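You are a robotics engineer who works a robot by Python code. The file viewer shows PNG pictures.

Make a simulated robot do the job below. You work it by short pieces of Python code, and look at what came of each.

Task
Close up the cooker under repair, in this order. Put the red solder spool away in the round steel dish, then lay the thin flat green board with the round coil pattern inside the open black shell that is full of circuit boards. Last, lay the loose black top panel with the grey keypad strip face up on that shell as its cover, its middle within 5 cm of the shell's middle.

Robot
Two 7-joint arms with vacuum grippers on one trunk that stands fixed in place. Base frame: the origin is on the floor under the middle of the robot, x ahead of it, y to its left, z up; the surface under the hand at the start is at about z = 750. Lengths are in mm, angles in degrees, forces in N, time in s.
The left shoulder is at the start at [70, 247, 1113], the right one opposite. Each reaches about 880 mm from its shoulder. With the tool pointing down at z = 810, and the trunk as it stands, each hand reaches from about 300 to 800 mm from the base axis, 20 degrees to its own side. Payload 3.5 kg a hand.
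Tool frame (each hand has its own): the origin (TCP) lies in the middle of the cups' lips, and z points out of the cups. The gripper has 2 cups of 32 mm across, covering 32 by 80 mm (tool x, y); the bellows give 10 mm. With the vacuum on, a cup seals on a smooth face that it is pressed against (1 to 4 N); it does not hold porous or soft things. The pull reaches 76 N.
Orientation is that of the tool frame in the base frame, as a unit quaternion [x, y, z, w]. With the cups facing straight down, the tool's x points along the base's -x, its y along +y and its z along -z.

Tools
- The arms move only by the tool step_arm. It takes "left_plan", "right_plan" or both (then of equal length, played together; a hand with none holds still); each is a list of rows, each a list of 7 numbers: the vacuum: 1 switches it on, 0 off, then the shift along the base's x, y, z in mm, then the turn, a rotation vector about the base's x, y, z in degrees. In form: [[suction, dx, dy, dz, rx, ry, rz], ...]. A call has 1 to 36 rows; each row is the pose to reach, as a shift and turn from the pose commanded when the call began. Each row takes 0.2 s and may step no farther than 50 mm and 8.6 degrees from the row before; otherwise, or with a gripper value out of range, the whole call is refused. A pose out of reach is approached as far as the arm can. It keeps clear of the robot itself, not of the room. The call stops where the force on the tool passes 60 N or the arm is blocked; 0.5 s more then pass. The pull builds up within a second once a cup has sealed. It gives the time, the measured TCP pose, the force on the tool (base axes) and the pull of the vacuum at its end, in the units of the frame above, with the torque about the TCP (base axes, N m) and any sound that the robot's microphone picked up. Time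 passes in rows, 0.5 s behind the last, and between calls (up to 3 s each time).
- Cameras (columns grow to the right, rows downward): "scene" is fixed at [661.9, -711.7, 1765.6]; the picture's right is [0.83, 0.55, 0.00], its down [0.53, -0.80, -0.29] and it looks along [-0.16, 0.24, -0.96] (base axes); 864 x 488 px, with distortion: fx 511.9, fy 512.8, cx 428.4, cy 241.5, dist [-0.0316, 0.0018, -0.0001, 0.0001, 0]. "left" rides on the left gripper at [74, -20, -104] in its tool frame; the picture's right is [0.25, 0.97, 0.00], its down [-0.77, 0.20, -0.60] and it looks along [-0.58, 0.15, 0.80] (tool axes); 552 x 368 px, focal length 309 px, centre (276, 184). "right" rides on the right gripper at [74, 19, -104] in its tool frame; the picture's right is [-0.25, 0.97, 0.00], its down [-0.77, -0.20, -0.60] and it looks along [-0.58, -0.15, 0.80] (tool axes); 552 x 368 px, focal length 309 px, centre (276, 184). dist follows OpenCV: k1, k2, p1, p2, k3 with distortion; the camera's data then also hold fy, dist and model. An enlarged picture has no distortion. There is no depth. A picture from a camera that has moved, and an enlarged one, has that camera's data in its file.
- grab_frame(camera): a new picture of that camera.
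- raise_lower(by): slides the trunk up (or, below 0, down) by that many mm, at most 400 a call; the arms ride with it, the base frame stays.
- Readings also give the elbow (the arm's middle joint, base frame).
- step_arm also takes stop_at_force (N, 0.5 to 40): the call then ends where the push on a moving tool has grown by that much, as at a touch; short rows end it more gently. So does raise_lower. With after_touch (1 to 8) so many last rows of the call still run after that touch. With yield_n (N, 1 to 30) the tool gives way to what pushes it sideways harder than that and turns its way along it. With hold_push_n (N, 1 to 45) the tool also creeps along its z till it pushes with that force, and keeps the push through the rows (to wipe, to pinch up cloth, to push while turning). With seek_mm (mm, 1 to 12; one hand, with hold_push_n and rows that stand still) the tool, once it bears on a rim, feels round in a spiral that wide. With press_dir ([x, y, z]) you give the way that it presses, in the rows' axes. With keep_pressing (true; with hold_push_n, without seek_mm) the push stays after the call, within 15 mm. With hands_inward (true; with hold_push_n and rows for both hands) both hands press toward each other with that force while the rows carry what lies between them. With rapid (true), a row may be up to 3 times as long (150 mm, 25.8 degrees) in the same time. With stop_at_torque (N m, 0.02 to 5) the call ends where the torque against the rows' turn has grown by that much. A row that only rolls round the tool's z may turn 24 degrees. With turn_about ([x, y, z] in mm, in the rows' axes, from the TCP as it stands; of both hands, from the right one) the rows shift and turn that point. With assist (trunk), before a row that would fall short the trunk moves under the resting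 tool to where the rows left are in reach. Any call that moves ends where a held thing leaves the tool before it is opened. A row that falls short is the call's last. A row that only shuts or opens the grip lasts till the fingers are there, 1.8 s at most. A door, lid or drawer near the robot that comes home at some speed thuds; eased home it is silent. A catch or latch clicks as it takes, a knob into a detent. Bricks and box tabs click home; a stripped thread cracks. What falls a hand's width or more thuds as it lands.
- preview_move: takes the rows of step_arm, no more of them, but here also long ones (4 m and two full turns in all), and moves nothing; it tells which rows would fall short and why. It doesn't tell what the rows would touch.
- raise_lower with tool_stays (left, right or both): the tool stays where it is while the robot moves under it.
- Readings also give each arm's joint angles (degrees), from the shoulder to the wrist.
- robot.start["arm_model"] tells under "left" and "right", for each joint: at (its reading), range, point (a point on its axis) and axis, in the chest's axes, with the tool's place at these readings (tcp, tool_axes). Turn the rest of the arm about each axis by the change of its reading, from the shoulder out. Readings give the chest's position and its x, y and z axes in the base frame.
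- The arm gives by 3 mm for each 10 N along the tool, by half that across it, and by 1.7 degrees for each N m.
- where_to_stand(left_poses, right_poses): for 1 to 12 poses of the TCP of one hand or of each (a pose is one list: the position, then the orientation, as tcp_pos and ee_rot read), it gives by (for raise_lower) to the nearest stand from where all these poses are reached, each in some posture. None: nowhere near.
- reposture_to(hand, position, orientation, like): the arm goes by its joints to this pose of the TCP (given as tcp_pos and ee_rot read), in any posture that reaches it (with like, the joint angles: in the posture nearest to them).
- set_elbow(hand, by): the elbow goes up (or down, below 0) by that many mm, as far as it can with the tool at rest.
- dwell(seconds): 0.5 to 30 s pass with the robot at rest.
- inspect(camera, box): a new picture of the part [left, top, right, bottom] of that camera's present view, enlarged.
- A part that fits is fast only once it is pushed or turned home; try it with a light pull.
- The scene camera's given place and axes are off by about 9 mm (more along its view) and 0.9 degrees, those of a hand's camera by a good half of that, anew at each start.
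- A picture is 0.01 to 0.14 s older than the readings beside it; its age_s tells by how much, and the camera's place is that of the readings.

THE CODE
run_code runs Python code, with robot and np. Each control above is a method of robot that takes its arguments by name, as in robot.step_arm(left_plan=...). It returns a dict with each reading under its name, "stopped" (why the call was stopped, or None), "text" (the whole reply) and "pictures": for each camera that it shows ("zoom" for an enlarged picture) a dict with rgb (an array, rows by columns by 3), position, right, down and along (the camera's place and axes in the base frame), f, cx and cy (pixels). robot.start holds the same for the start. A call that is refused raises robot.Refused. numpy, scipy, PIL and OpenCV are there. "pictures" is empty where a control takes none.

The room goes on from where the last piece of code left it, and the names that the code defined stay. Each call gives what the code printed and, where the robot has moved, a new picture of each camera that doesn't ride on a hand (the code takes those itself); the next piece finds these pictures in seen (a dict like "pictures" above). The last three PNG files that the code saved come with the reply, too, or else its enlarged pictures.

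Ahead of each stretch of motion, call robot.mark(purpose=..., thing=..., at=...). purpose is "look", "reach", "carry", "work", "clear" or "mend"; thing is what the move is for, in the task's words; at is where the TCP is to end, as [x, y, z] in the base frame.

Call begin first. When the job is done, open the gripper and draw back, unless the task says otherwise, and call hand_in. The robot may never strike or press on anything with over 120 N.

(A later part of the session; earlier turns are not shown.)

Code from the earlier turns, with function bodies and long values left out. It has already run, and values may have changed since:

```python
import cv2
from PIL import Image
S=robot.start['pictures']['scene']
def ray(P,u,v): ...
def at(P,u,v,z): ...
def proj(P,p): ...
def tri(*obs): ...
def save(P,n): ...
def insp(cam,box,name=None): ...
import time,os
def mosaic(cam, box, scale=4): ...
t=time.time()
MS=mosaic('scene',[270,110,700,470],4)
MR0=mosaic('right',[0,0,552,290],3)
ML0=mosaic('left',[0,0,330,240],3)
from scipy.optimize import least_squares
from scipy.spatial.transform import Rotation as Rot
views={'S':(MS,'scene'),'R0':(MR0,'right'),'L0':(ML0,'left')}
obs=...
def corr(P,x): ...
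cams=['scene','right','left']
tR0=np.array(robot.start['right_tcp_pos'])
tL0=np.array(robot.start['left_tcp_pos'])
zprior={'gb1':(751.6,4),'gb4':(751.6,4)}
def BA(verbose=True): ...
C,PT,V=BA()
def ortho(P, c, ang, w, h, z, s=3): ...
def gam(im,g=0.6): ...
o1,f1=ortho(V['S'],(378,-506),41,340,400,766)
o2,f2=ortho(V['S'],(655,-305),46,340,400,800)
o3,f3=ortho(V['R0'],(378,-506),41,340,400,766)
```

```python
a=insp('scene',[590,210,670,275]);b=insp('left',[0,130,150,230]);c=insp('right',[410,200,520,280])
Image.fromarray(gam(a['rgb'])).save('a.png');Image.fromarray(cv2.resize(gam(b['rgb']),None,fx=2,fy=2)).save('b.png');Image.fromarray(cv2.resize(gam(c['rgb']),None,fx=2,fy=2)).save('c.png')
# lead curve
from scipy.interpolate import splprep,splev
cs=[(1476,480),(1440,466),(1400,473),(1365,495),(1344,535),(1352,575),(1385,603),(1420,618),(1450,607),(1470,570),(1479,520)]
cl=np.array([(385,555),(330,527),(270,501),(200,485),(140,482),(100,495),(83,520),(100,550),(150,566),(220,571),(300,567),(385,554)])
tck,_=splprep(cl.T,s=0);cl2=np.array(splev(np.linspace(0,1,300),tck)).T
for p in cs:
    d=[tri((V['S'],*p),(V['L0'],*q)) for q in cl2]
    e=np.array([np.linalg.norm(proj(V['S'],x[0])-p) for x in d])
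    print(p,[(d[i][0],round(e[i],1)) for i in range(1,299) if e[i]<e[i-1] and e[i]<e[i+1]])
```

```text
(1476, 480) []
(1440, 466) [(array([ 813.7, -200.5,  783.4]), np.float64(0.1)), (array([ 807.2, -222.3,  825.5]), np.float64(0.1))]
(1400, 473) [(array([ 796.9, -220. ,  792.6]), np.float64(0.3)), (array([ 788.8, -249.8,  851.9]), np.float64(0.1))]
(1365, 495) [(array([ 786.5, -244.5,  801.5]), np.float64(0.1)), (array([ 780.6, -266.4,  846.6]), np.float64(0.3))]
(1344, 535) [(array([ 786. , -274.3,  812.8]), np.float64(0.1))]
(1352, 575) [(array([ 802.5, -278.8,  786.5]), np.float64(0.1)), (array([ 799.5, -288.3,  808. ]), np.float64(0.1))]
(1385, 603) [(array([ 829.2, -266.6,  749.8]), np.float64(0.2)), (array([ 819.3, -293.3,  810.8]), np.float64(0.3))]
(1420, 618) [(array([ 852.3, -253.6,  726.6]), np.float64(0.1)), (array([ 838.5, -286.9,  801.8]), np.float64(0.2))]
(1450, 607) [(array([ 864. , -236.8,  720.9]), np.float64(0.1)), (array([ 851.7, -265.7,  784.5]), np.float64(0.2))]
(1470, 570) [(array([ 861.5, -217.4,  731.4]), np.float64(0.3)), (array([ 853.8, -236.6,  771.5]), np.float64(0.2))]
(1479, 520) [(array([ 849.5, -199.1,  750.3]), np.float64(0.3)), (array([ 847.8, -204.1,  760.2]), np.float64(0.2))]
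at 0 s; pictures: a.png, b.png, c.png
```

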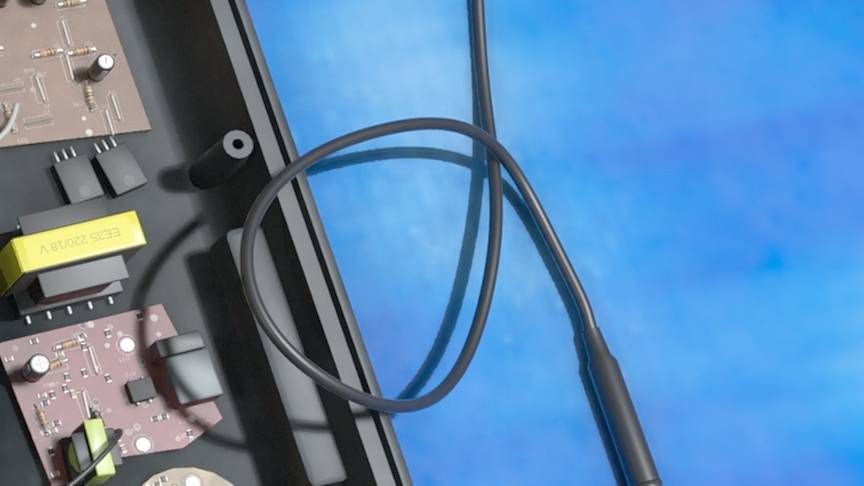

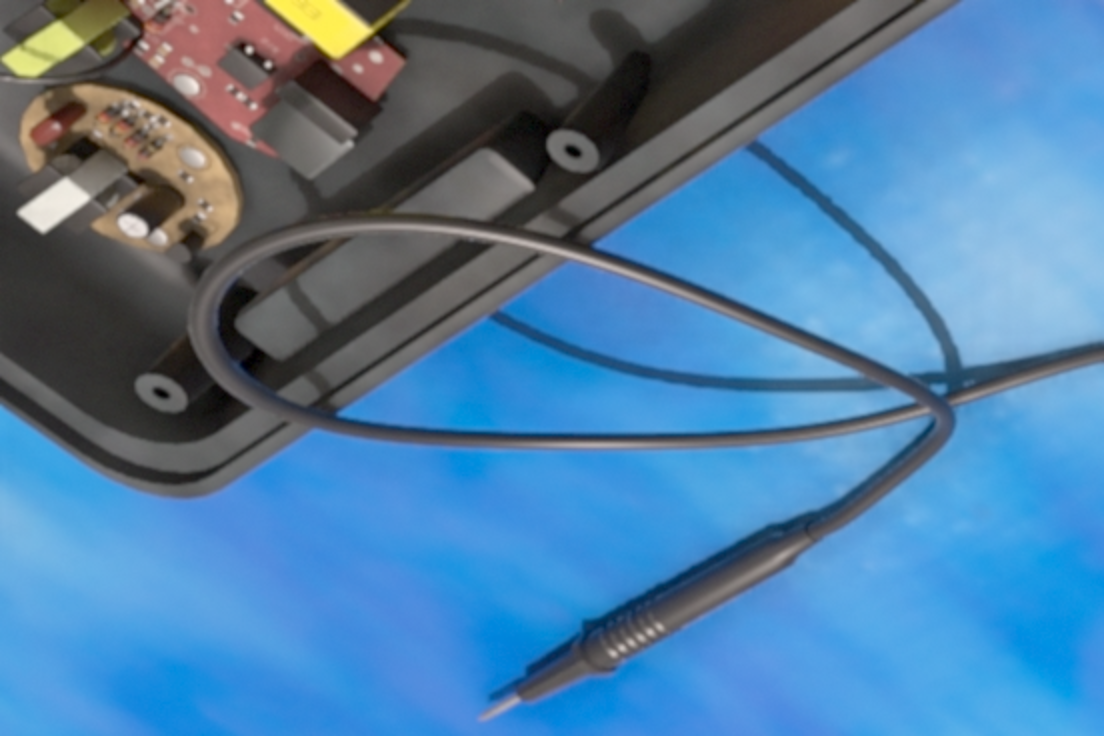

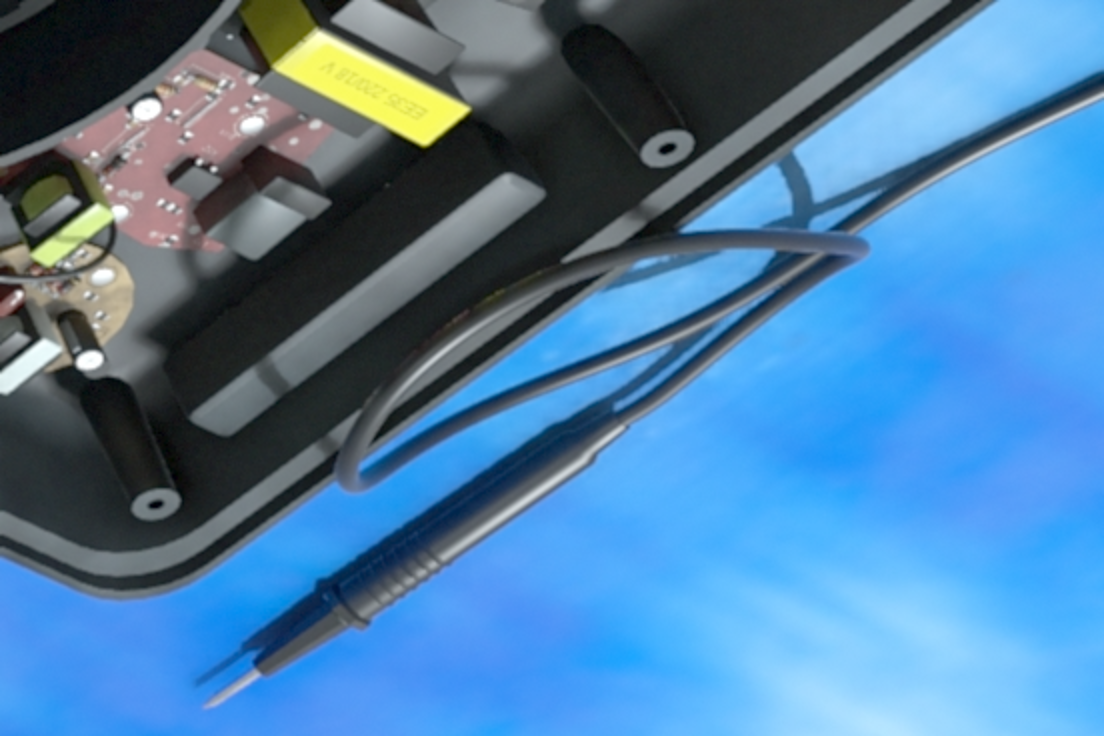

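```python
Q0=Rot.from_quat([0,1,0,0])
def quat(psi): return (Rot.from_euler('z',psi,degrees=True)*Q0).as_quat()
def cupoff(psi): return 24*np.array([np.sin(np.radians(psi)),-np.cos(np.radians(psi)),0])  # TCP -> outer cup
coil=at(V['S'],641,997,753);print('coil',coil)
print('board',[at(V['S'],*p,753) for p in [(554,933),(658,886),(705,1036),(599,1086)]])
print('wire tip',at(V['S'],259,587,785),at(V['S'],310,547,785))
print('amp',f2(725,520),at(V['S'],1200,380,778))
rim=[(283,911),(435,1070),(272,1244),(113,1085)]
for z in (780,790,800): print(z,[at(V['S'],*p,z) for p in rim])
poses=[(PT['spool'],41),(np.array([495,-774,790]),41),(np.array([495,-774,860]),41),(coil,51),(coil+[0,0,90],51),(np.array([697,-212,780]),46)]
pl=[list(p-cupoff(a))+list(quat(a)) for p,a in poses]+[[372,-502,770]+list(quat(41)),[655,-305,820]+list(quat(46))]
r=robot.where_to_stand(right_poses=[[float(x) for x in p] for p in pl]);print(r['text'])
rows=[[0]+[float(x) for x in (np.array(p[:3])-tR0)]+[0,0,a] for p,a in zip(pl,[41,41,41,51,51,46,41,46])]
print(robot.preview_move(right_plan=rows)['text'])
```

```text
coil [ 616.6 -647.5  753. ]
board [array([ 563.8, -645.4,  753. ]), array([ 594. , -597.8,  753. ]), array([ 652.8, -645.9,  753. ]), array([ 622.8, -693.8,  753. ])]
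wire tip [ 346.2 -587.1  785. ] [ 355.2 -555.9  785. ]
amp [ 685.6 -234.9  800. ] [ 688.2 -223.9  778. ]
780 [array([ 451.3, -710.7,  780. ]), array([ 555.2, -731. ,  780. ]), array([ 537.2, -835.8,  780. ]), array([ 432.7, -820.2,  780. ])]
790 [array([ 453.4, -710.8,  790. ]), array([ 556.3, -730.9,  790. ]), array([ 538.5, -834.6,  790. ]), array([ 435. , -819.2,  790. ])]
800 [array([ 455.5, -710.9,  800. ]), array([ 557.3, -730.8,  800. ]), array([ 539.7, -833.4,  800. ]), array([ 437.2, -818.1,  800. ])]
by: -100.0
every row is in reach
at 0 s; pictures: scene
```

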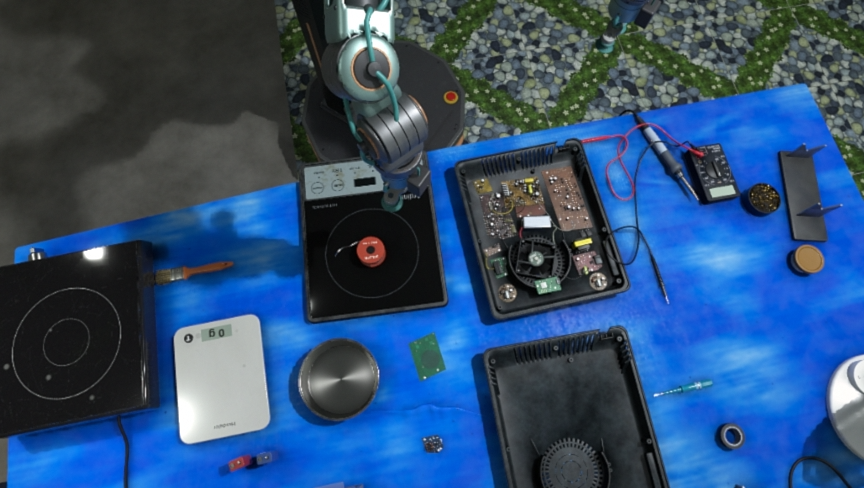

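```python
from scipy.interpolate import BSpline
last=robot.start
def yaw(r=None):
    r=r or last
    return (Rot.from_quat(r['right_ee_rot'])*Q0.inv()).as_rotvec(degrees=True)
def tcp(): return np.array(last['right_tcp_pos'],float)
def show(r): print('t',r['clock'],'tcp',r['right_tcp_pos'],'rot',yaw(r),'F',r['right_force'],'M',r['right_moment'],'pull',r['right_pull'],'stop',r['stopped'],[l for l in r['text'].split('\n') if 'sound' in l.lower() or 'heard' in l.lower()])
def rows_for(ctrl,dpsi,suc,vmax=42,wmax=7.5,nmin=3):
    # ctrl: control points (shifts) of a smooth curve from 0; eased timing
    P=np.array([[0,0,0]]+[list(c) for c in ctrl],float);k=min(3,len(P)-1)
    kn=np.r_[[0]*k,np.linspace(0,1,len(P)-k+1),[1]*k]
    c=BSpline(kn,P,k)(np.linspace(0,1,400));s=np.r_[0,np.cumsum(np.linalg.norm(np.diff(c,axis=0),axis=1))]
    n=max(nmin,int(np.ceil(1.5*max(s[-1]/vmax,abs(dpsi)/wmax))))
    out=[]
    for i in range(1,n+1):
        t=i/n;e=3*t*t-2*t**3
        out.append([suc]+[float(np.interp(e*s[-1],s,c[:,j])) for j in range(3)]+[0,0,float(dpsi*e)])
    return out
def step(rows,**kw):
    global last
    last=robot.step_arm(right_plan=rows,**kw);show(last);return last
def go(pts,psi,suc,**kw):
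    p=tcp();d=0 if psi is None else psi-yaw()[2]
    return step(rows_for([np.array(q)-p for q in pts],d,suc,**kw))
def fl(p): return [round(float(x),1) for x in p]
g=PT['spool']-cupoff(41)
robot.mark(purpose='reach',thing='red solder spool',at=fl(g))
last=robot.raise_lower(by=-100);show(last)
go([g+[0,0,100],g+[0,0,40]],41,0)
print(last['text'])
MR1=mosaic('right',[0,0,552,290],3);save(MR1,'MR1.png');tR1=tcp()
```

```text
t 1.8 tcp [448.2, -480.2, 938.0] rot [0. 0. 0.] F [0.4, 0.1, 0.9] M [0.0, 0.0, 0.0] pull 0.0 stop None []
t 3.9 tcp [386.5, -518.8, 839.4] rot [ 0.   0.  41.2] F [-0.7, -0.6, -0.7] M [0.0, -0.02, -0.01] pull 0.1 stop None []
clock: 3.9
left_tcp_pos: [588.7, -31.5, 930.6]
left_ee_rot: [0.0, 1.0, 0.0, 0.001]
left_force: [-0.5, 1.0, -0.1]
left_moment: [0.04, -0.02, -0.01]
left_pull: 0.0
left_joint angles: [135.0, -16.2, 32.9, 68.8, 28.4, -62.5, 8.7]
left_elbow: [327.6, 130.5, 1232.6]
right_tcp_pos: [386.5, -518.8, 839.4]
right_ee_rot: [-0.352, 0.936, 0.0, 0.0]
right_force: [-0.7, -0.6, -0.7]
right_moment: [0.0, -0.02, -0.01]
right_pull: 0.1
right_joint angles: [137.1, 4.8, -56.9, 115.2, -37.7, -28.9, -70.5]
right_elbow: [325.4, -301.2, 1263.2]
right joints allow a turn about the tool's z of: [260.0, -110.0]
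trunk travel left (down, up): [-509.0, 331.0]
chest position: [0.6, -0.8, 1013.0]
chest axes: [[1.0, 0.0, -0.0002], [0.0, 1.0, 0.0002], [0.0002, -0.0002, 1.0]]
at 4 s; pictures: scene, MR1.png
```

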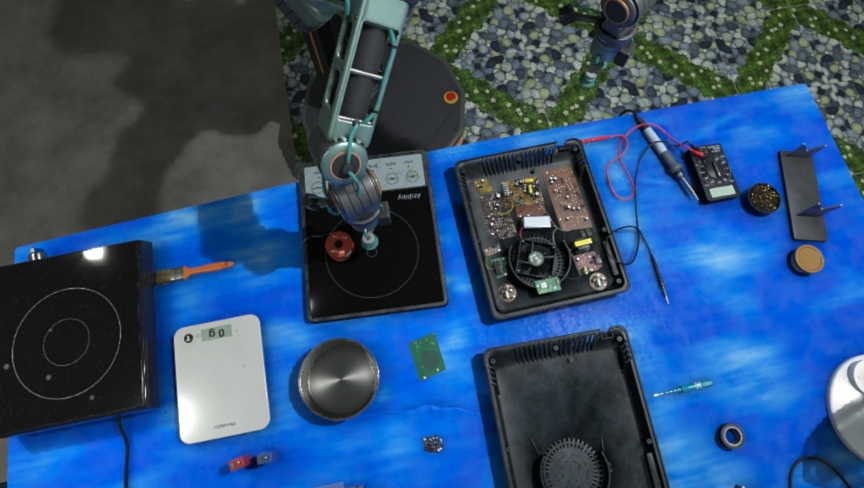

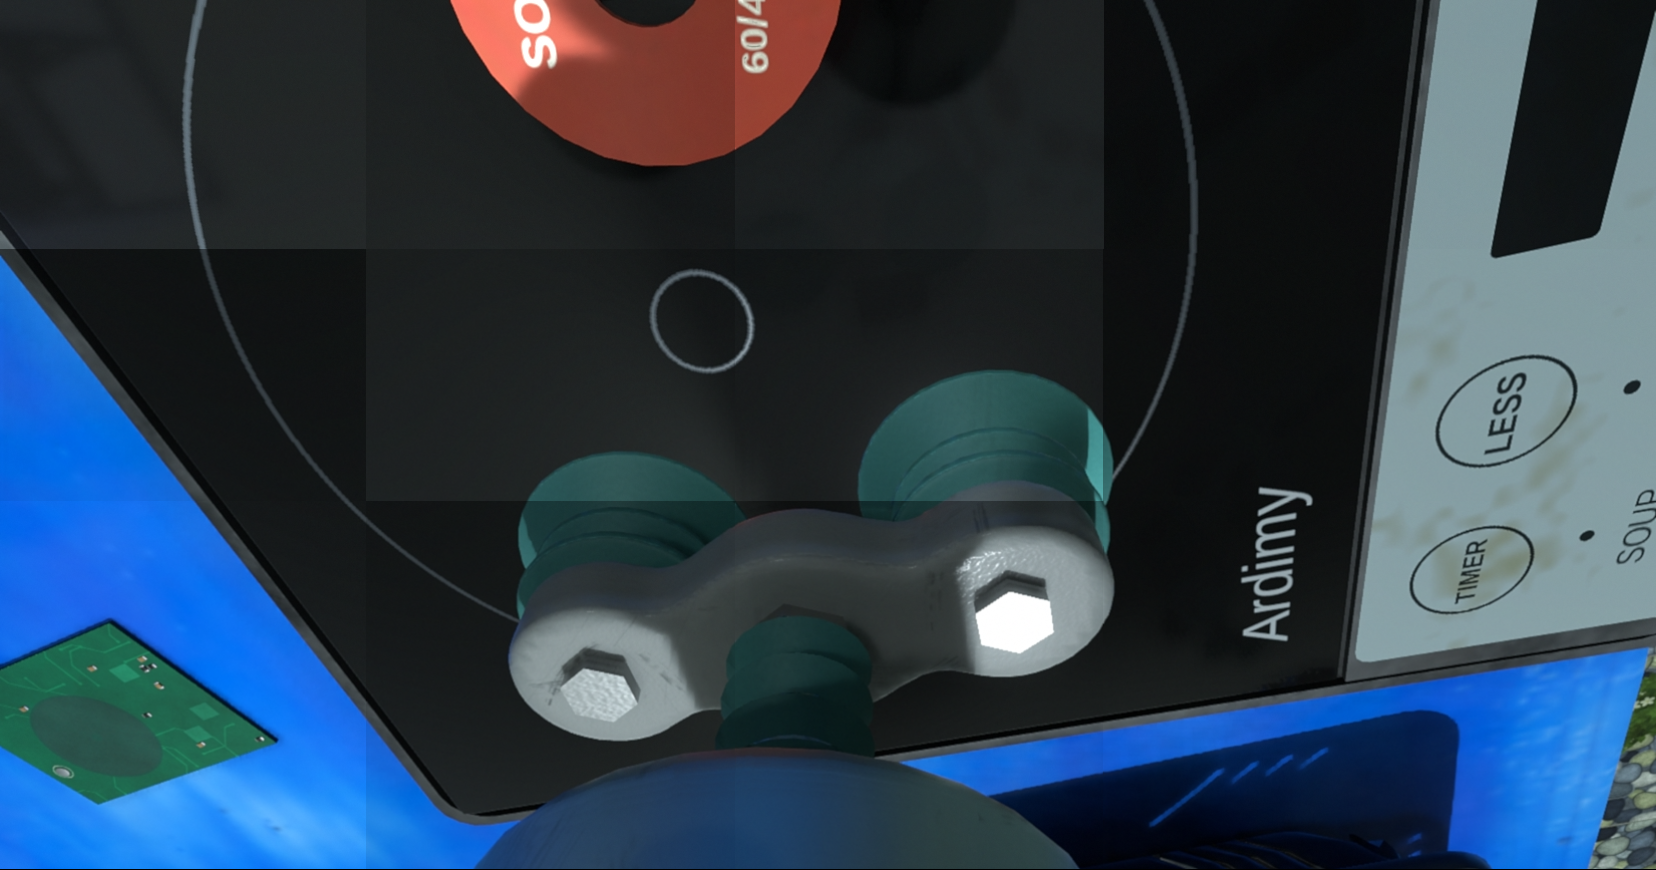

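```python
MS1=mosaic('scene',[270,110,700,470],4);save(MS1,'MS1.png')
d=cv2.absdiff(cv2.GaussianBlur(seen['scene']['rgb'],(5,5),0),cv2.GaussianBlur(S['rgb'],(5,5),0))
Image.fromarray(np.clip(d.astype(int)*3,0,255).astype(np.uint8)).save('d.png')
```

```text
at 4 s; pictures: MS1.png, d.png
```

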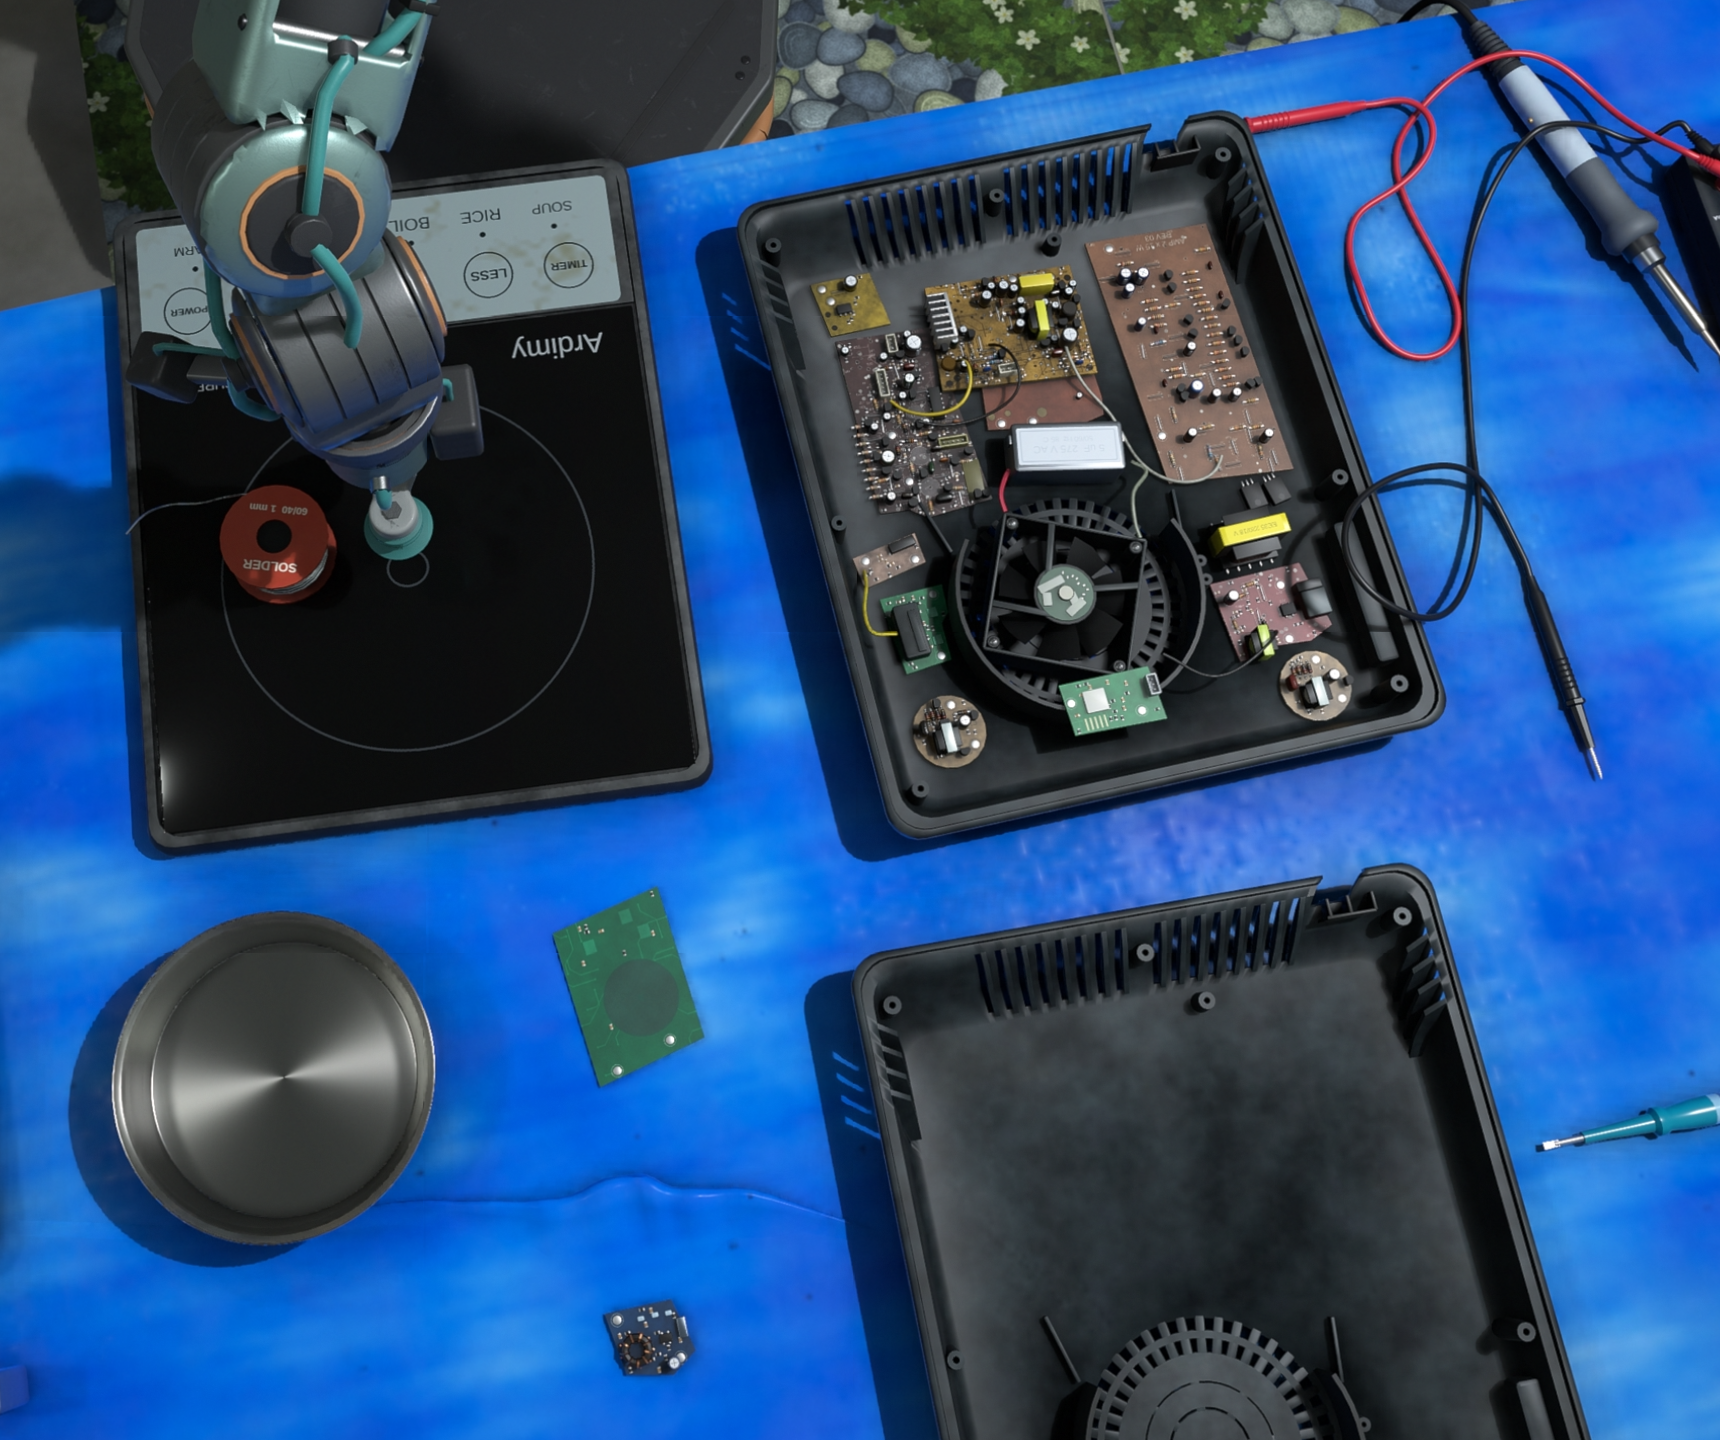

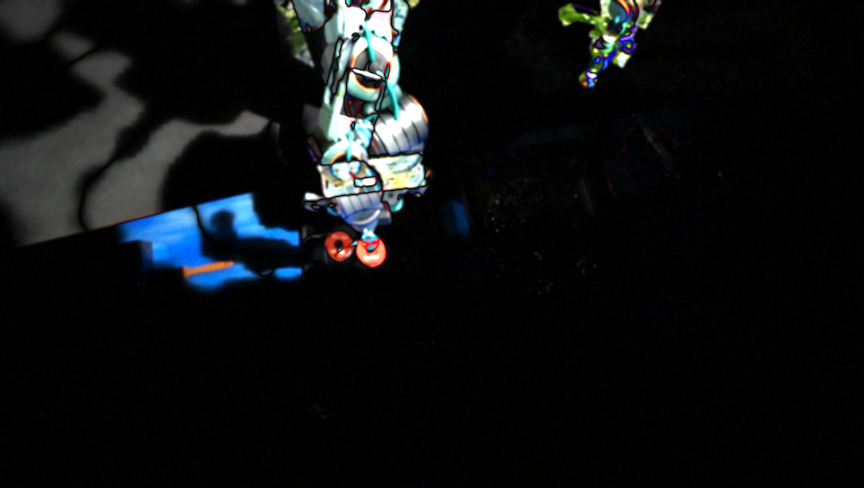

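```python
views['R1']=(MR1,'right')
obs['gb1']['R1']=(110,620)
obs.update({'circ':{'S':(408,569),'R1':(702,321)},'gb2':{'S':(658,886),'R1':(276,741)},'gb3':{'S':(705,1036),'R1':(99,804)},'gpad':{'S':(670,1040),'R1':(63,772)},
'soup':{'S':(554,226),'R1':(1587,535)},'rice':{'S':(482,234),'R1':(1632,387)},'d1':{'S':(423,297),'R1':(1491,258)},'d2':{'S':(420,267),'R1':(1599,236)}})
known=[('S',tR0+[0,-24,0],(482,344),2),('R0',tR0+[0,-24,0],(598,695),8),('R0',tR0+[0,24,0],(1013,620),8),('L0',tL0+[0,-24,0],(578,704),10),('S',tR1+cupoff(41.2),(392,511),2)]
def BA(verbose=True):
    names=list(obs)
    p0=np.array([tri(*[(views[v][0],*uv) for v,uv in obs[n].items()])[0] for n in names])
    vn=[v for v in views if views[v][1]!='scene']
    def unpack(x):
        C={c:x[6*i:6*i+6] for i,c in enumerate(cams)}
        h=x[18];E={v:x[19+6*i:25+6*i] for i,v in enumerate(vn)}
        pts=x[19+6*len(vn):].reshape(-1,3)
        V={v:corr(views[v][0],C[views[v][1]]+E.get(v,0)) for v in views}
        return C,h,E,pts,V
    def res(x):
        C,h,E,pts,V=unpack(x);r=[]
        for n,p in zip(names,pts):
            for v,uv in obs[n].items(): r+=list((proj(V[v],p)-uv)/1.3)
            if n in zprior: r.append((p[2]-zprior[n][0])/zprior[n][1])
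        for v,p,uv,sg in known: r+=list((proj(V[v],p+[0,0,h])-uv)/sg)
        r+=list(C['scene']/[5,5,8,.55,.55,.55])+list(C['right']/[3,3,4,.3,.3,.3])+list(C['left']/[3,3,4,.3,.3,.3])
        for v in vn: r+=list(E[v]/[.5,.5,.5,.08,.08,.08])
        return np.array(r)
    x0=np.concatenate([np.zeros(18),[30],np.zeros(6*len(vn)),p0.ravel()])
    s=least_squares(res,x0,loss='soft_l1',f_scale=2)
    C,h,E,pts,V=unpack(s.x)
    sd=np.sqrt(np.diag(np.linalg.inv(s.jac.T@s.jac)))[19+6*len(vn):].reshape(-1,3)
    if verbose:
        with np.printoptions(precision=2): print(s.cost,C,h)
        for n,p,e in zip(names,pts,sd): print(n,p,'sd',e,[round(float(np.linalg.norm(proj(V[v],p)-uv)),1) for v,uv in obs[n].items()])
    return C,dict(zip(names,pts)),V
C,PT,V=BA()
sp=at(V['S'],274,537,PT['spool'][2]);print('spool now',sp,'tip',at(V['S'],127,531,790))
def circfit(pts):
    pts=np.array(pts)[:,:2];A=np.c_[2*pts,np.ones(len(pts))];x=np.linalg.lstsq(A,(pts**2).sum(1),rcond=None)[0];return x[:2],np.sqrt(x[2]+x[0]**2+x[1]**2)
for z in (796,800,804): print(z,circfit([at(V['R1'],*p,z) for p in [(451,0),(490,76),(566,140),(660,166),(760,136),(818,70),(840,5)]]),at(V['S'],274,537,z))
```

```text
23.946952992149466 {'scene': array([ -3.12,  -2.88, -17.55,   0.69,  -0.16,   0.26]), 'right': array([ 3.7 ,  3.34,  1.07, -0.07, -0.26, -0.74]), 'left': array([ 1.39, -3.73,  6.04,  0.12,  0.18, -0.02])} 29.510147870295903
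spool [ 401.7 -539.8  799.4] sd [0.8 0.9 2.7] [0.0, 0.0]
dish [ 495.3 -777.8  761.5] sd [1.3 1.5 2.6] [0.8, 0.6]
gb1 [ 563.8 -649.3  752.7] sd [1.1 1.2 2.2] [1.6, 0.7, 0.4]
gb4 [ 623.9 -697.   752.1] sd [1.2 1.5 2.4] [0.9, 1.0]
y1 [ 487.6 -286.6  763.9] sd [1.2 1.3 3.4] [1.1, 0.7]
y3 [ 535.5 -282.1  763.4] sd [1.3 1.3 3.2] [1.3, 0.8]
y4 [ 512.6 -306.   764.7] sd [1.2 1.2 3.1] [0.2, 0.1]
pTL [ 463.9 -290.5  793.2] sd [1.1 1.3 3.3] [0.4, 0.2]
pML [ 573.2 -401.   789.2] sd [1.1 1.  2.7] [0.5, 0.4]
pTM [ 546.5 -198.   787.8] sd [1.5 1.6 3.1] [0.1, 0.1]
pT2 [ 585.  -196.4  772.6] sd [1.6 1.6 3.2] [3.0, 1.3]
pMR [ 774.5 -239.9  789.3] sd [1.8 1.5 2.7] [1.1, 0.8, 0.2]
pBR [ 849.1 -319.7  789.3] sd [2.  1.7 2.8] [0.8, 1.0, 0.3]
pTR [ 636.8 -111.3  790.6] sd [1.8 1.4 3. ] [0.1, 0.0]
fan [ 688.3 -368.2  782.7] sd [1.4 1.3 2.7] [0.1, 0.1]
a1 [ 599.8 -184.1  764.3] sd [1.6 1.3 2.8] [1.9, 0.8, 0.7]
a2 [ 648.9 -138.   765. ] sd [1.8 1.5 3. ] [0.4, 0.2]
a3 [ 754.5 -236.3  765.7] sd [1.8 1.5 2.8] [2.2, 0.8, 2.1]
probe [ 962.  -294.8  757.9] sd [2.4 2.  3. ] [0.3, 0.7, 0.4]
pad [ 612.2 -179.9  764.6] sd [1.6 1.3 2.8] [0.5, 0.3, 0.5]
cap [ 620.1 -242.8  781. ] sd [1.5 1.2 2.7] [0.8, 0.4, 0.3]
cap2 [ 721.5 -781.6  762.2] sd [1.6 1.9 2.7] [0.6, 0.8]
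q1 [ 902.4 -420.8  790.2] sd [2.  1.9 2.8] [0.5, 0.6]
q2 [ 809. -503.  785.] sd [1.6 1.6 2.7] [0.5, 0.6]
circ [ 399.5 -537.2  769.4] sd [0.9 0.8 2.5] [1.3, 0.5]
gb2 [ 594.6 -601.3  753.1] sd [1.1 1.2 2.3] [0.9, 0.5]
gb3 [ 653.7 -649.3  753.6] sd [1.2 1.4 2.3] [0.3, 0.2]
gpad [ 640.6 -660.   753.8] sd [1.2 1.4 2.3] [0.4, 0.2]
soup [ 354.  -336.4  771.1] sd [1.1 1.4 2.6] [0.3, 0.1]
rice [ 324.7 -362.2  771.6] sd [1.1 1.4 2.7] [0.6, 0.2]
d1 [ 319.2 -410.   771.6] sd [1.  1.4 2.9] [0.4, 0.1]
d2 [ 307.4 -396.3  772.2] sd [1.1 1.5 2.9] [0.8, 0.2]
spool now [ 341.2 -566.5  799.4] tip [ 273.8 -603.5  790. ]
796 (array([ 342.3, -566.2]), np.float64(27.8601591839598)) [ 340.1 -565.9  796. ]
800 (array([ 341.7, -565.7]), np.float64(27.111540073921372)) [ 341.4 -566.5  800. ]
804 (array([ 341.1, -565.1]), np.float64(26.36292096389462)) [ 342.7 -567.2  804. ]
at 4 s; pictures: none, as the robot has not moved
```

```python
sp=np.array([341.6,-566.0,800]);g=sp-cupoff(41.2)
robot.mark(purpose='reach',thing='red solder spool',at=fl(g))
go([g+[0,0,35],g+[0,0,9]],None,0)
a=insp('scene',[300,215,400,275],'a.png')
b=insp('right',[120,60,400,260],'b.png')
B=corr(b,C['right'])
im=b['rgb'].astype(int);m=(im[...,0]>im[...,1]*1.5)&(im[...,0]>60)
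chk=[m[tuple(np.clip(proj(B,sp+22*np.array([np.cos(t),np.sin(t),0]))[::-1].astype(int),0,[367,551]))] for t in np.radians([180,221,260])]
print(chk)
if all(chk):
    step([[1,0,0,-3.0*i,0,0,0] for i in range(1,8)],stop_at_force=3)
    print(last['text'])
    insp('right',[120,60,400,260],'c.png')
```

```text
t 5.0 tcp [325.3, -549.0, 810.0] rot [ 0.   0.1 41.1] F [0.0, 0.1, 0.2] M [0.01, 0.01, 0.0] pull 0.1 stop None []
[np.True_, np.True_, np.True_]
t 6.3 tcp [325.9, -548.2, 800.0] rot [-1.4 -0.5 41.1] F [0.1, -0.9, -0.2] M [-0.62, -0.55, 0.0] pull 37.9 stop stopped in row 4 (right hand): the force on the tool changed by as much as was asked; the commanded pose now lies on the row's line, as far along as the tool got []
clock: 6.3
left_tcp_pos: [589.4, -32.0, 929.8]
left_ee_rot: [0.0, 1.0, 0.0, 0.001]
left_force: [0.0, -0.3, 0.2]
left_moment: [0.0, -0.03, -0.02]
left_pull: 0.0
left_joint angles: [135.0, -16.1, 32.9, 68.8, 28.3, -62.5, 8.7]
left_elbow: [328.6, 129.9, 1234.7]
right_tcp_pos: [325.9, -548.2, 800.0]
right_ee_rot: [-0.351, 0.936, -0.012, 0.004]
right_force: [0.1, -0.9, -0.2]
right_moment: [-0.62, -0.55, 0.0]
right_pull: 37.9
right_joint angles: [134.6, 11.2, -61.6, 121.0, -36.6, -19.3, -82.0]
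right_elbow: [327.8, -344.0, 1247.4]
right joints allow a turn about the tool's z of: [260.0, -90.0]
trunk travel left (down, up): [-509.0, 331.0]
chest position: [0.7, -0.9, 1013.0]
chest axes: [[1.0, 0.0, -0.0003], [0.0, 1.0, 0.0003], [0.0003, -0.0003, 1.0]]
stopped in row 4 (right hand): the force on the tool changed by as much as was asked; the commanded pose now lies on the row's line, as far along as the tool got
at 6 s; pictures: scene, a.png, b.png, c.png
```

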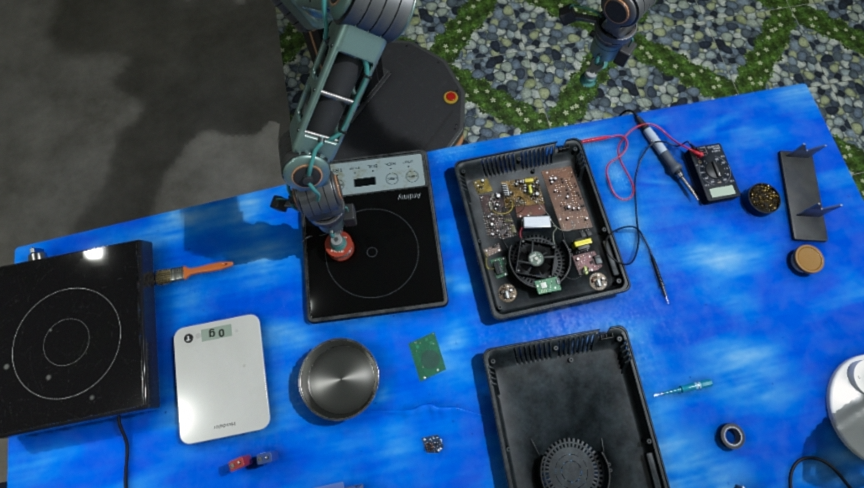

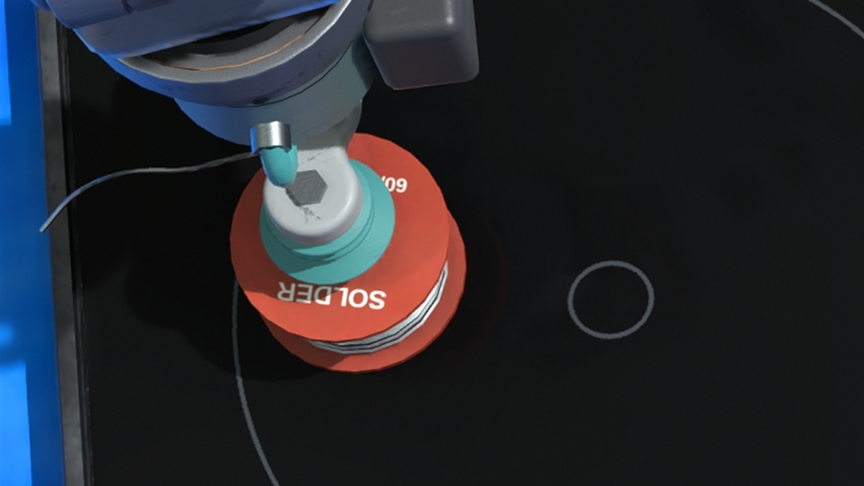

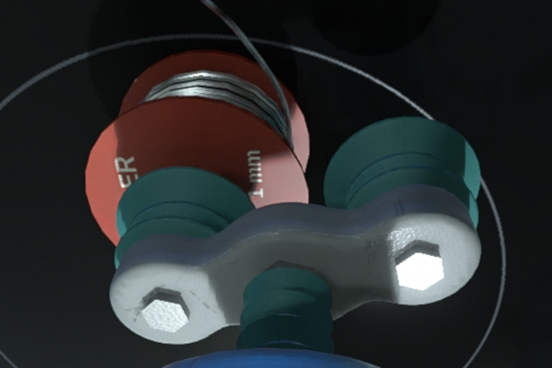

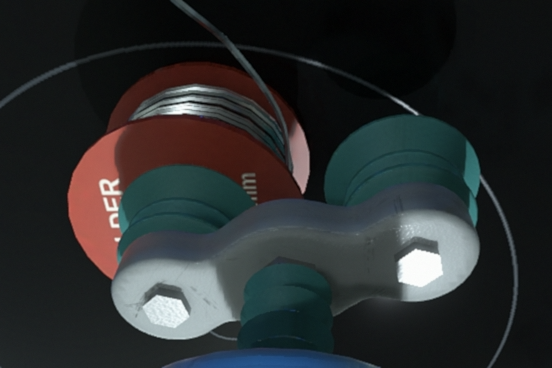

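```python
gd=np.array([517,-775,788.])-cupoff(41.2)
robot.mark(purpose='carry',thing='red solder spool into the round steel dish',at=fl(gd))
p=tcp()
go([p+[0,0,45],p+[0,0,85],[gd[0]-30,gd[1]+35,890],[gd[0],gd[1],875],[gd[0],gd[1],845]],None,1,vmax=36)
print(last['right_joint angles'])
a=insp('scene',[270,320,410,440],'a.png')
MR2=mosaic('right',[0,0,552,290],3);save(MR2,'MR2.png');tR2=tcp()
```

```text
t 10.6 tcp [501.9, -755.9, 846.9] rot [ 0.2 -0.1 40.9] F [-0.2, -0.7, -1.5] M [-0.63, -0.6, 0.01] pull 37.6 stop None []
[118.8, 46.7, -31.3, 35.5, -30.7, -71.8, -65.1]
at 11 s; pictures: scene, a.png, MR2.png
```

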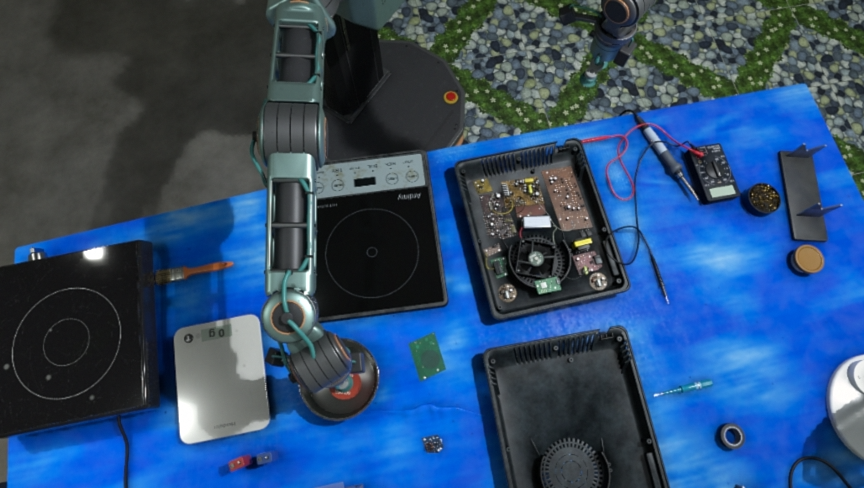

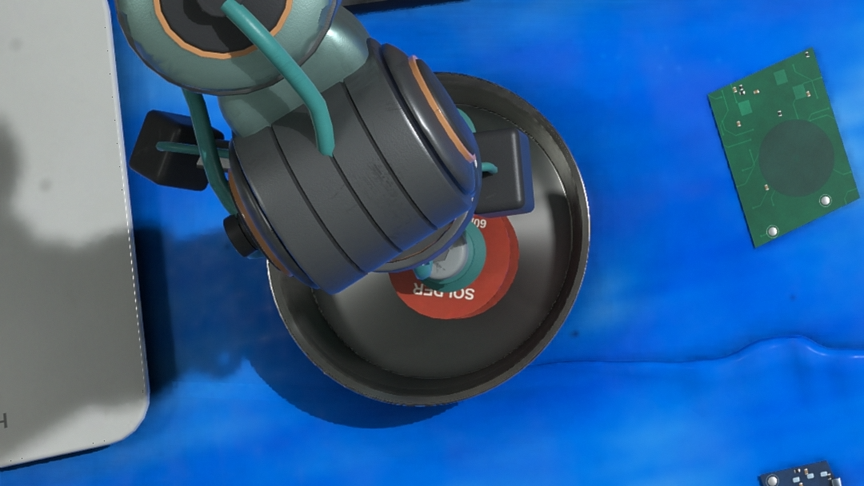

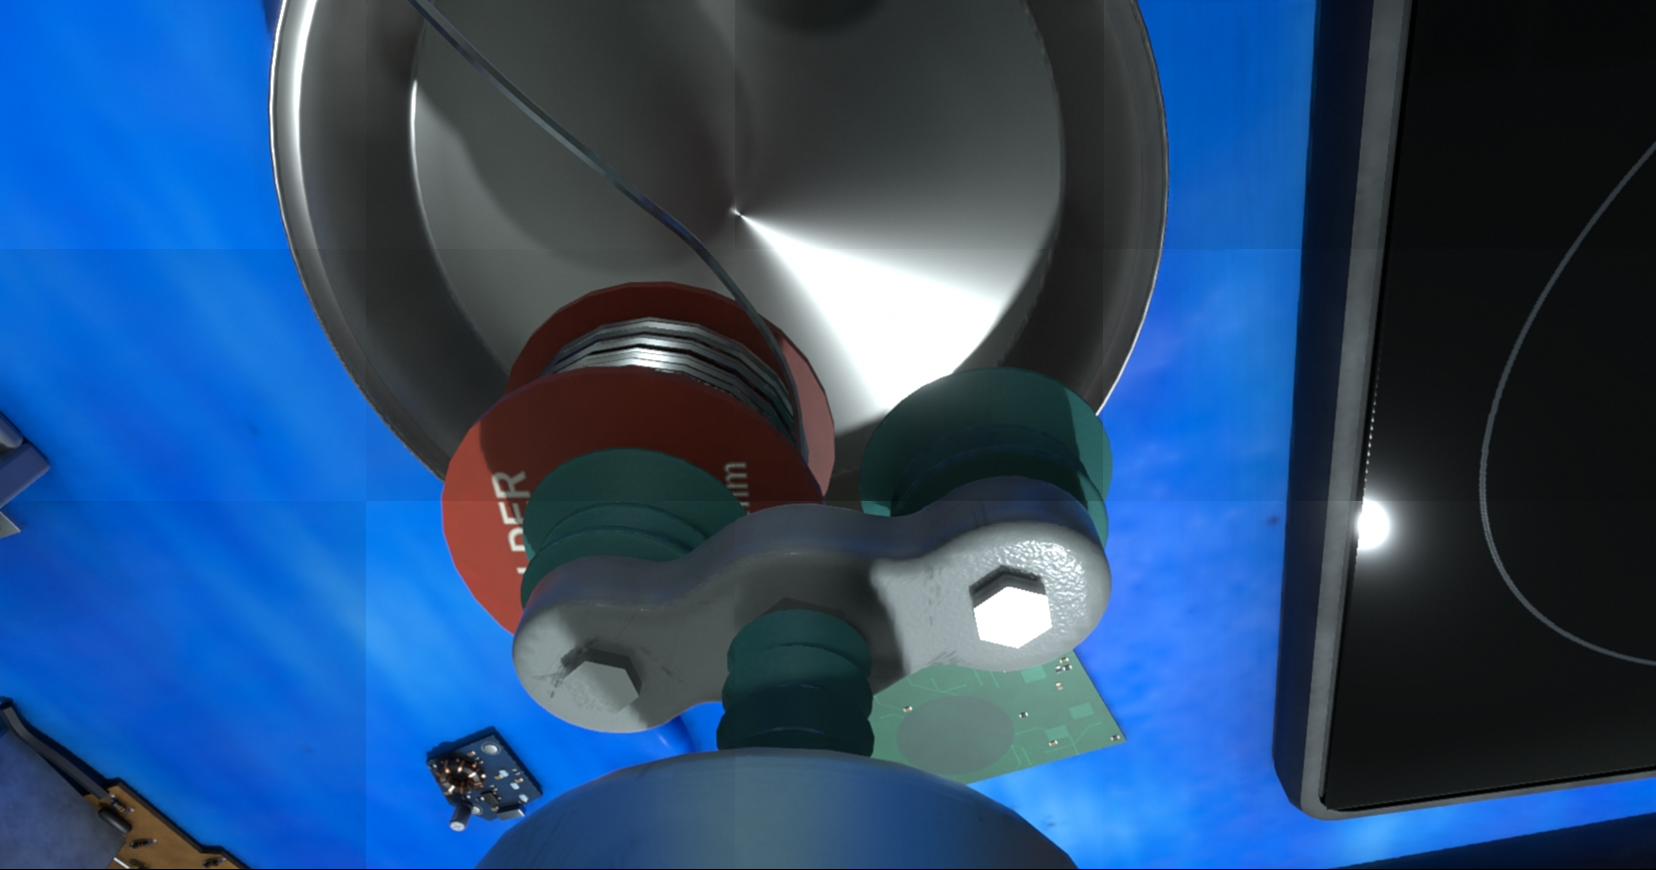

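```python
views['R2']=(MR2,'right')
obs['dish']['R2']=(738,213);obs['gb2']['R2']=(1126,740);obs['cap2']['R2']=(457,826)
zprior['spool']=(801,1.5)
C,PT,V=BA(False)
for n in ('dish','gb1','gb2','gb3','gb4','circ','spool','a1','a3','fan','pTL','pBR'): print(n,PT[n],[round(float(np.linalg.norm(proj(V[v],PT[n])-uv)),1) for v,uv in obs[n].items()])
for z in (780,790,800): print(z,circfit([at(V['R2'],*p,z) for p in [(281,0),(270,110),(300,290),(380,420),(1100,412),(1155,280),(1168,170),(1139,0)]]),circfit([at(V['S'],*p,z) for p in rim]))
print('coil',at(V['S'],641,997,753),at(V['R2'],956,735,753),at(V['R1'],96,736,753))
```

```text
dish [ 495.3 -775.7  763. ] [1.0, 0.4, 0.2]
gb1 [ 563.4 -648.   753.2] [1.9, 1.1, 0.6]
gb2 [ 593.7 -600.2  753.6] [1.2, 0.6, 0.5]
gb3 [ 652.8 -647.9  754. ] [0.5, 0.3]
gb4 [ 623.2 -695.4  753.3] [0.9, 1.0]
circ [ 399.4 -536.6  770.2] [0.8, 0.3]
spool [ 401.8 -539.2  800.8] [0.2, 0.1]
a1 [ 598.6 -184.7  765.8] [1.8, 0.9, 0.9]
a3 [ 752.8 -236.5  767.2] [2.2, 0.8, 2.1]
fan [ 686.9 -368.   784.1] [0.1, 0.1]
pTL [ 463.4 -290.9  794.6] [0.4, 0.2]
pBR [ 847.  -319.5  790.7] [0.8, 1.0, 0.4]
780 (array([ 500.8, -774.2]), np.float64(81.43024270792917)) (array([ 492.7, -776. ]), np.float64(75.95703914365926))
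790 (array([ 496.9, -774.9]), np.float64(76.66938029214758)) (array([ 494.4, -775.4]), np.float64(75.19695133706831))
800 (array([ 493. , -775.5]), np.float64(71.9085178763645)) (array([ 496.1, -774.8]), np.float64(74.43686353046262))
coil [ 616.7 -649.3  753. ] [ 616.6 -648.9  753. ] [ 617.9 -650.3  753. ]
at 11 s; pictures: none, as the robot has not moved
```

```python
p=tcp()
go([[p[0],p[1],802]],None,1)
step([[1,0,0,-3.0*i,0,0,0] for i in range(1,10)],stop_at_force=3)
a=insp('right',[60,0,460,270],'a.png')
```

```text
t 11.6 tcp [501.8, -755.6, 800.7] rot [ 0.2 -0.1 40.9] F [-0.7, 1.0, -2.3] M [-0.65, -0.55, 0.01] pull 37.9 stop None []
t 12.8 tcp [500.8, -755.5, 795.7] rot [ 0.4 -0.1 40.9] F [-0.5, 0.5, -1.7] M [-0.64, -0.58, -0.01] pull 37.7 stop stopped in row 4 (right hand): the force on the tool changed by as much as was asked; the commanded pose now lies on the row's line, as far along as the tool got []
at 13 s; pictures: scene, a.png
```

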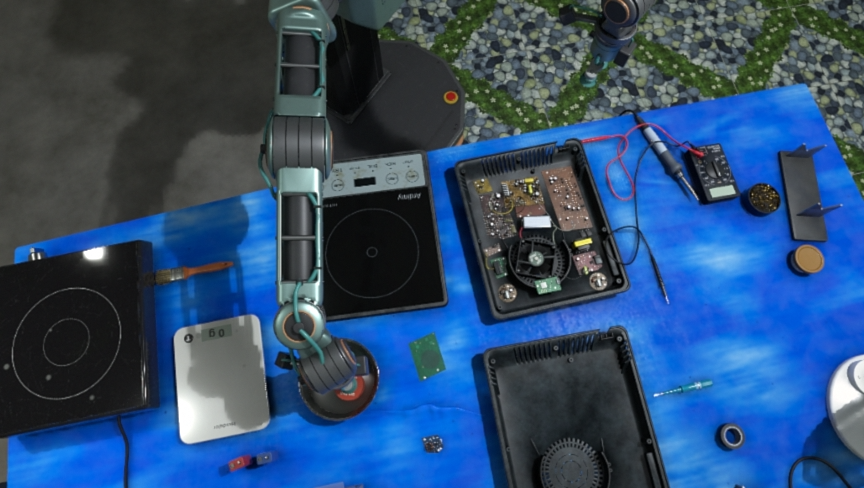

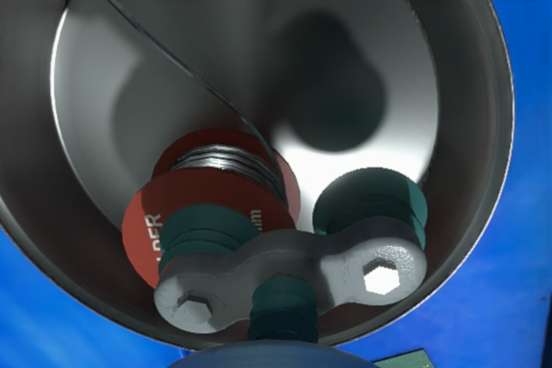

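```python
p=tcp()
robot.mark(purpose='clear',thing='red solder spool',at=fl(p+[0,0,25]))
step([[1,0,0,-1.5,0,0,0],[0,0,0,-1.5,0,0,0],[0,0,0,-1.5,0,0,0],[0,0,0,-1.5,0,0,0],[0,0,0,2,0,0,0],[0,0,0,12,0,0,0],[0,0,0,25,0,0,0]])
coil=np.array([616.9,-649.3,753.3]);gb=coil-cupoff(46)
if last['right_pull']<2 and not last['stopped']:
    robot.mark(purpose='reach',thing='thin flat green board with the round coil pattern',at=fl(gb))
    p=tcp()
    go([p+[10,10,25],gb+[-15,-15,100],gb+[0,0,70],gb+[0,0,14]],46,0,vmax=36)
    a=insp('scene',[280,310,480,440],'a.png')
    MR3=mosaic('right',[0,0,552,290],3);save(MR3,'MR3.png');tR3=tcp()
```

```text
t 15.5 tcp [501.1, -756.1, 819.5] rot [ 0.4 -0.1 40.9] F [-0.1, 0.3, -0.8] M [0.0, -0.01, 0.02] pull 0.0 stop None []
t 18.1 tcp [600.7, -631.9, 768.9] rot [ 0.2  0.1 46.3] F [-0.2, 0.6, -0.4] M [-0.02, 0.03, 0.01] pull 0.0 stop None []
at 18 s; pictures: scene, a.png, MR3.png
```

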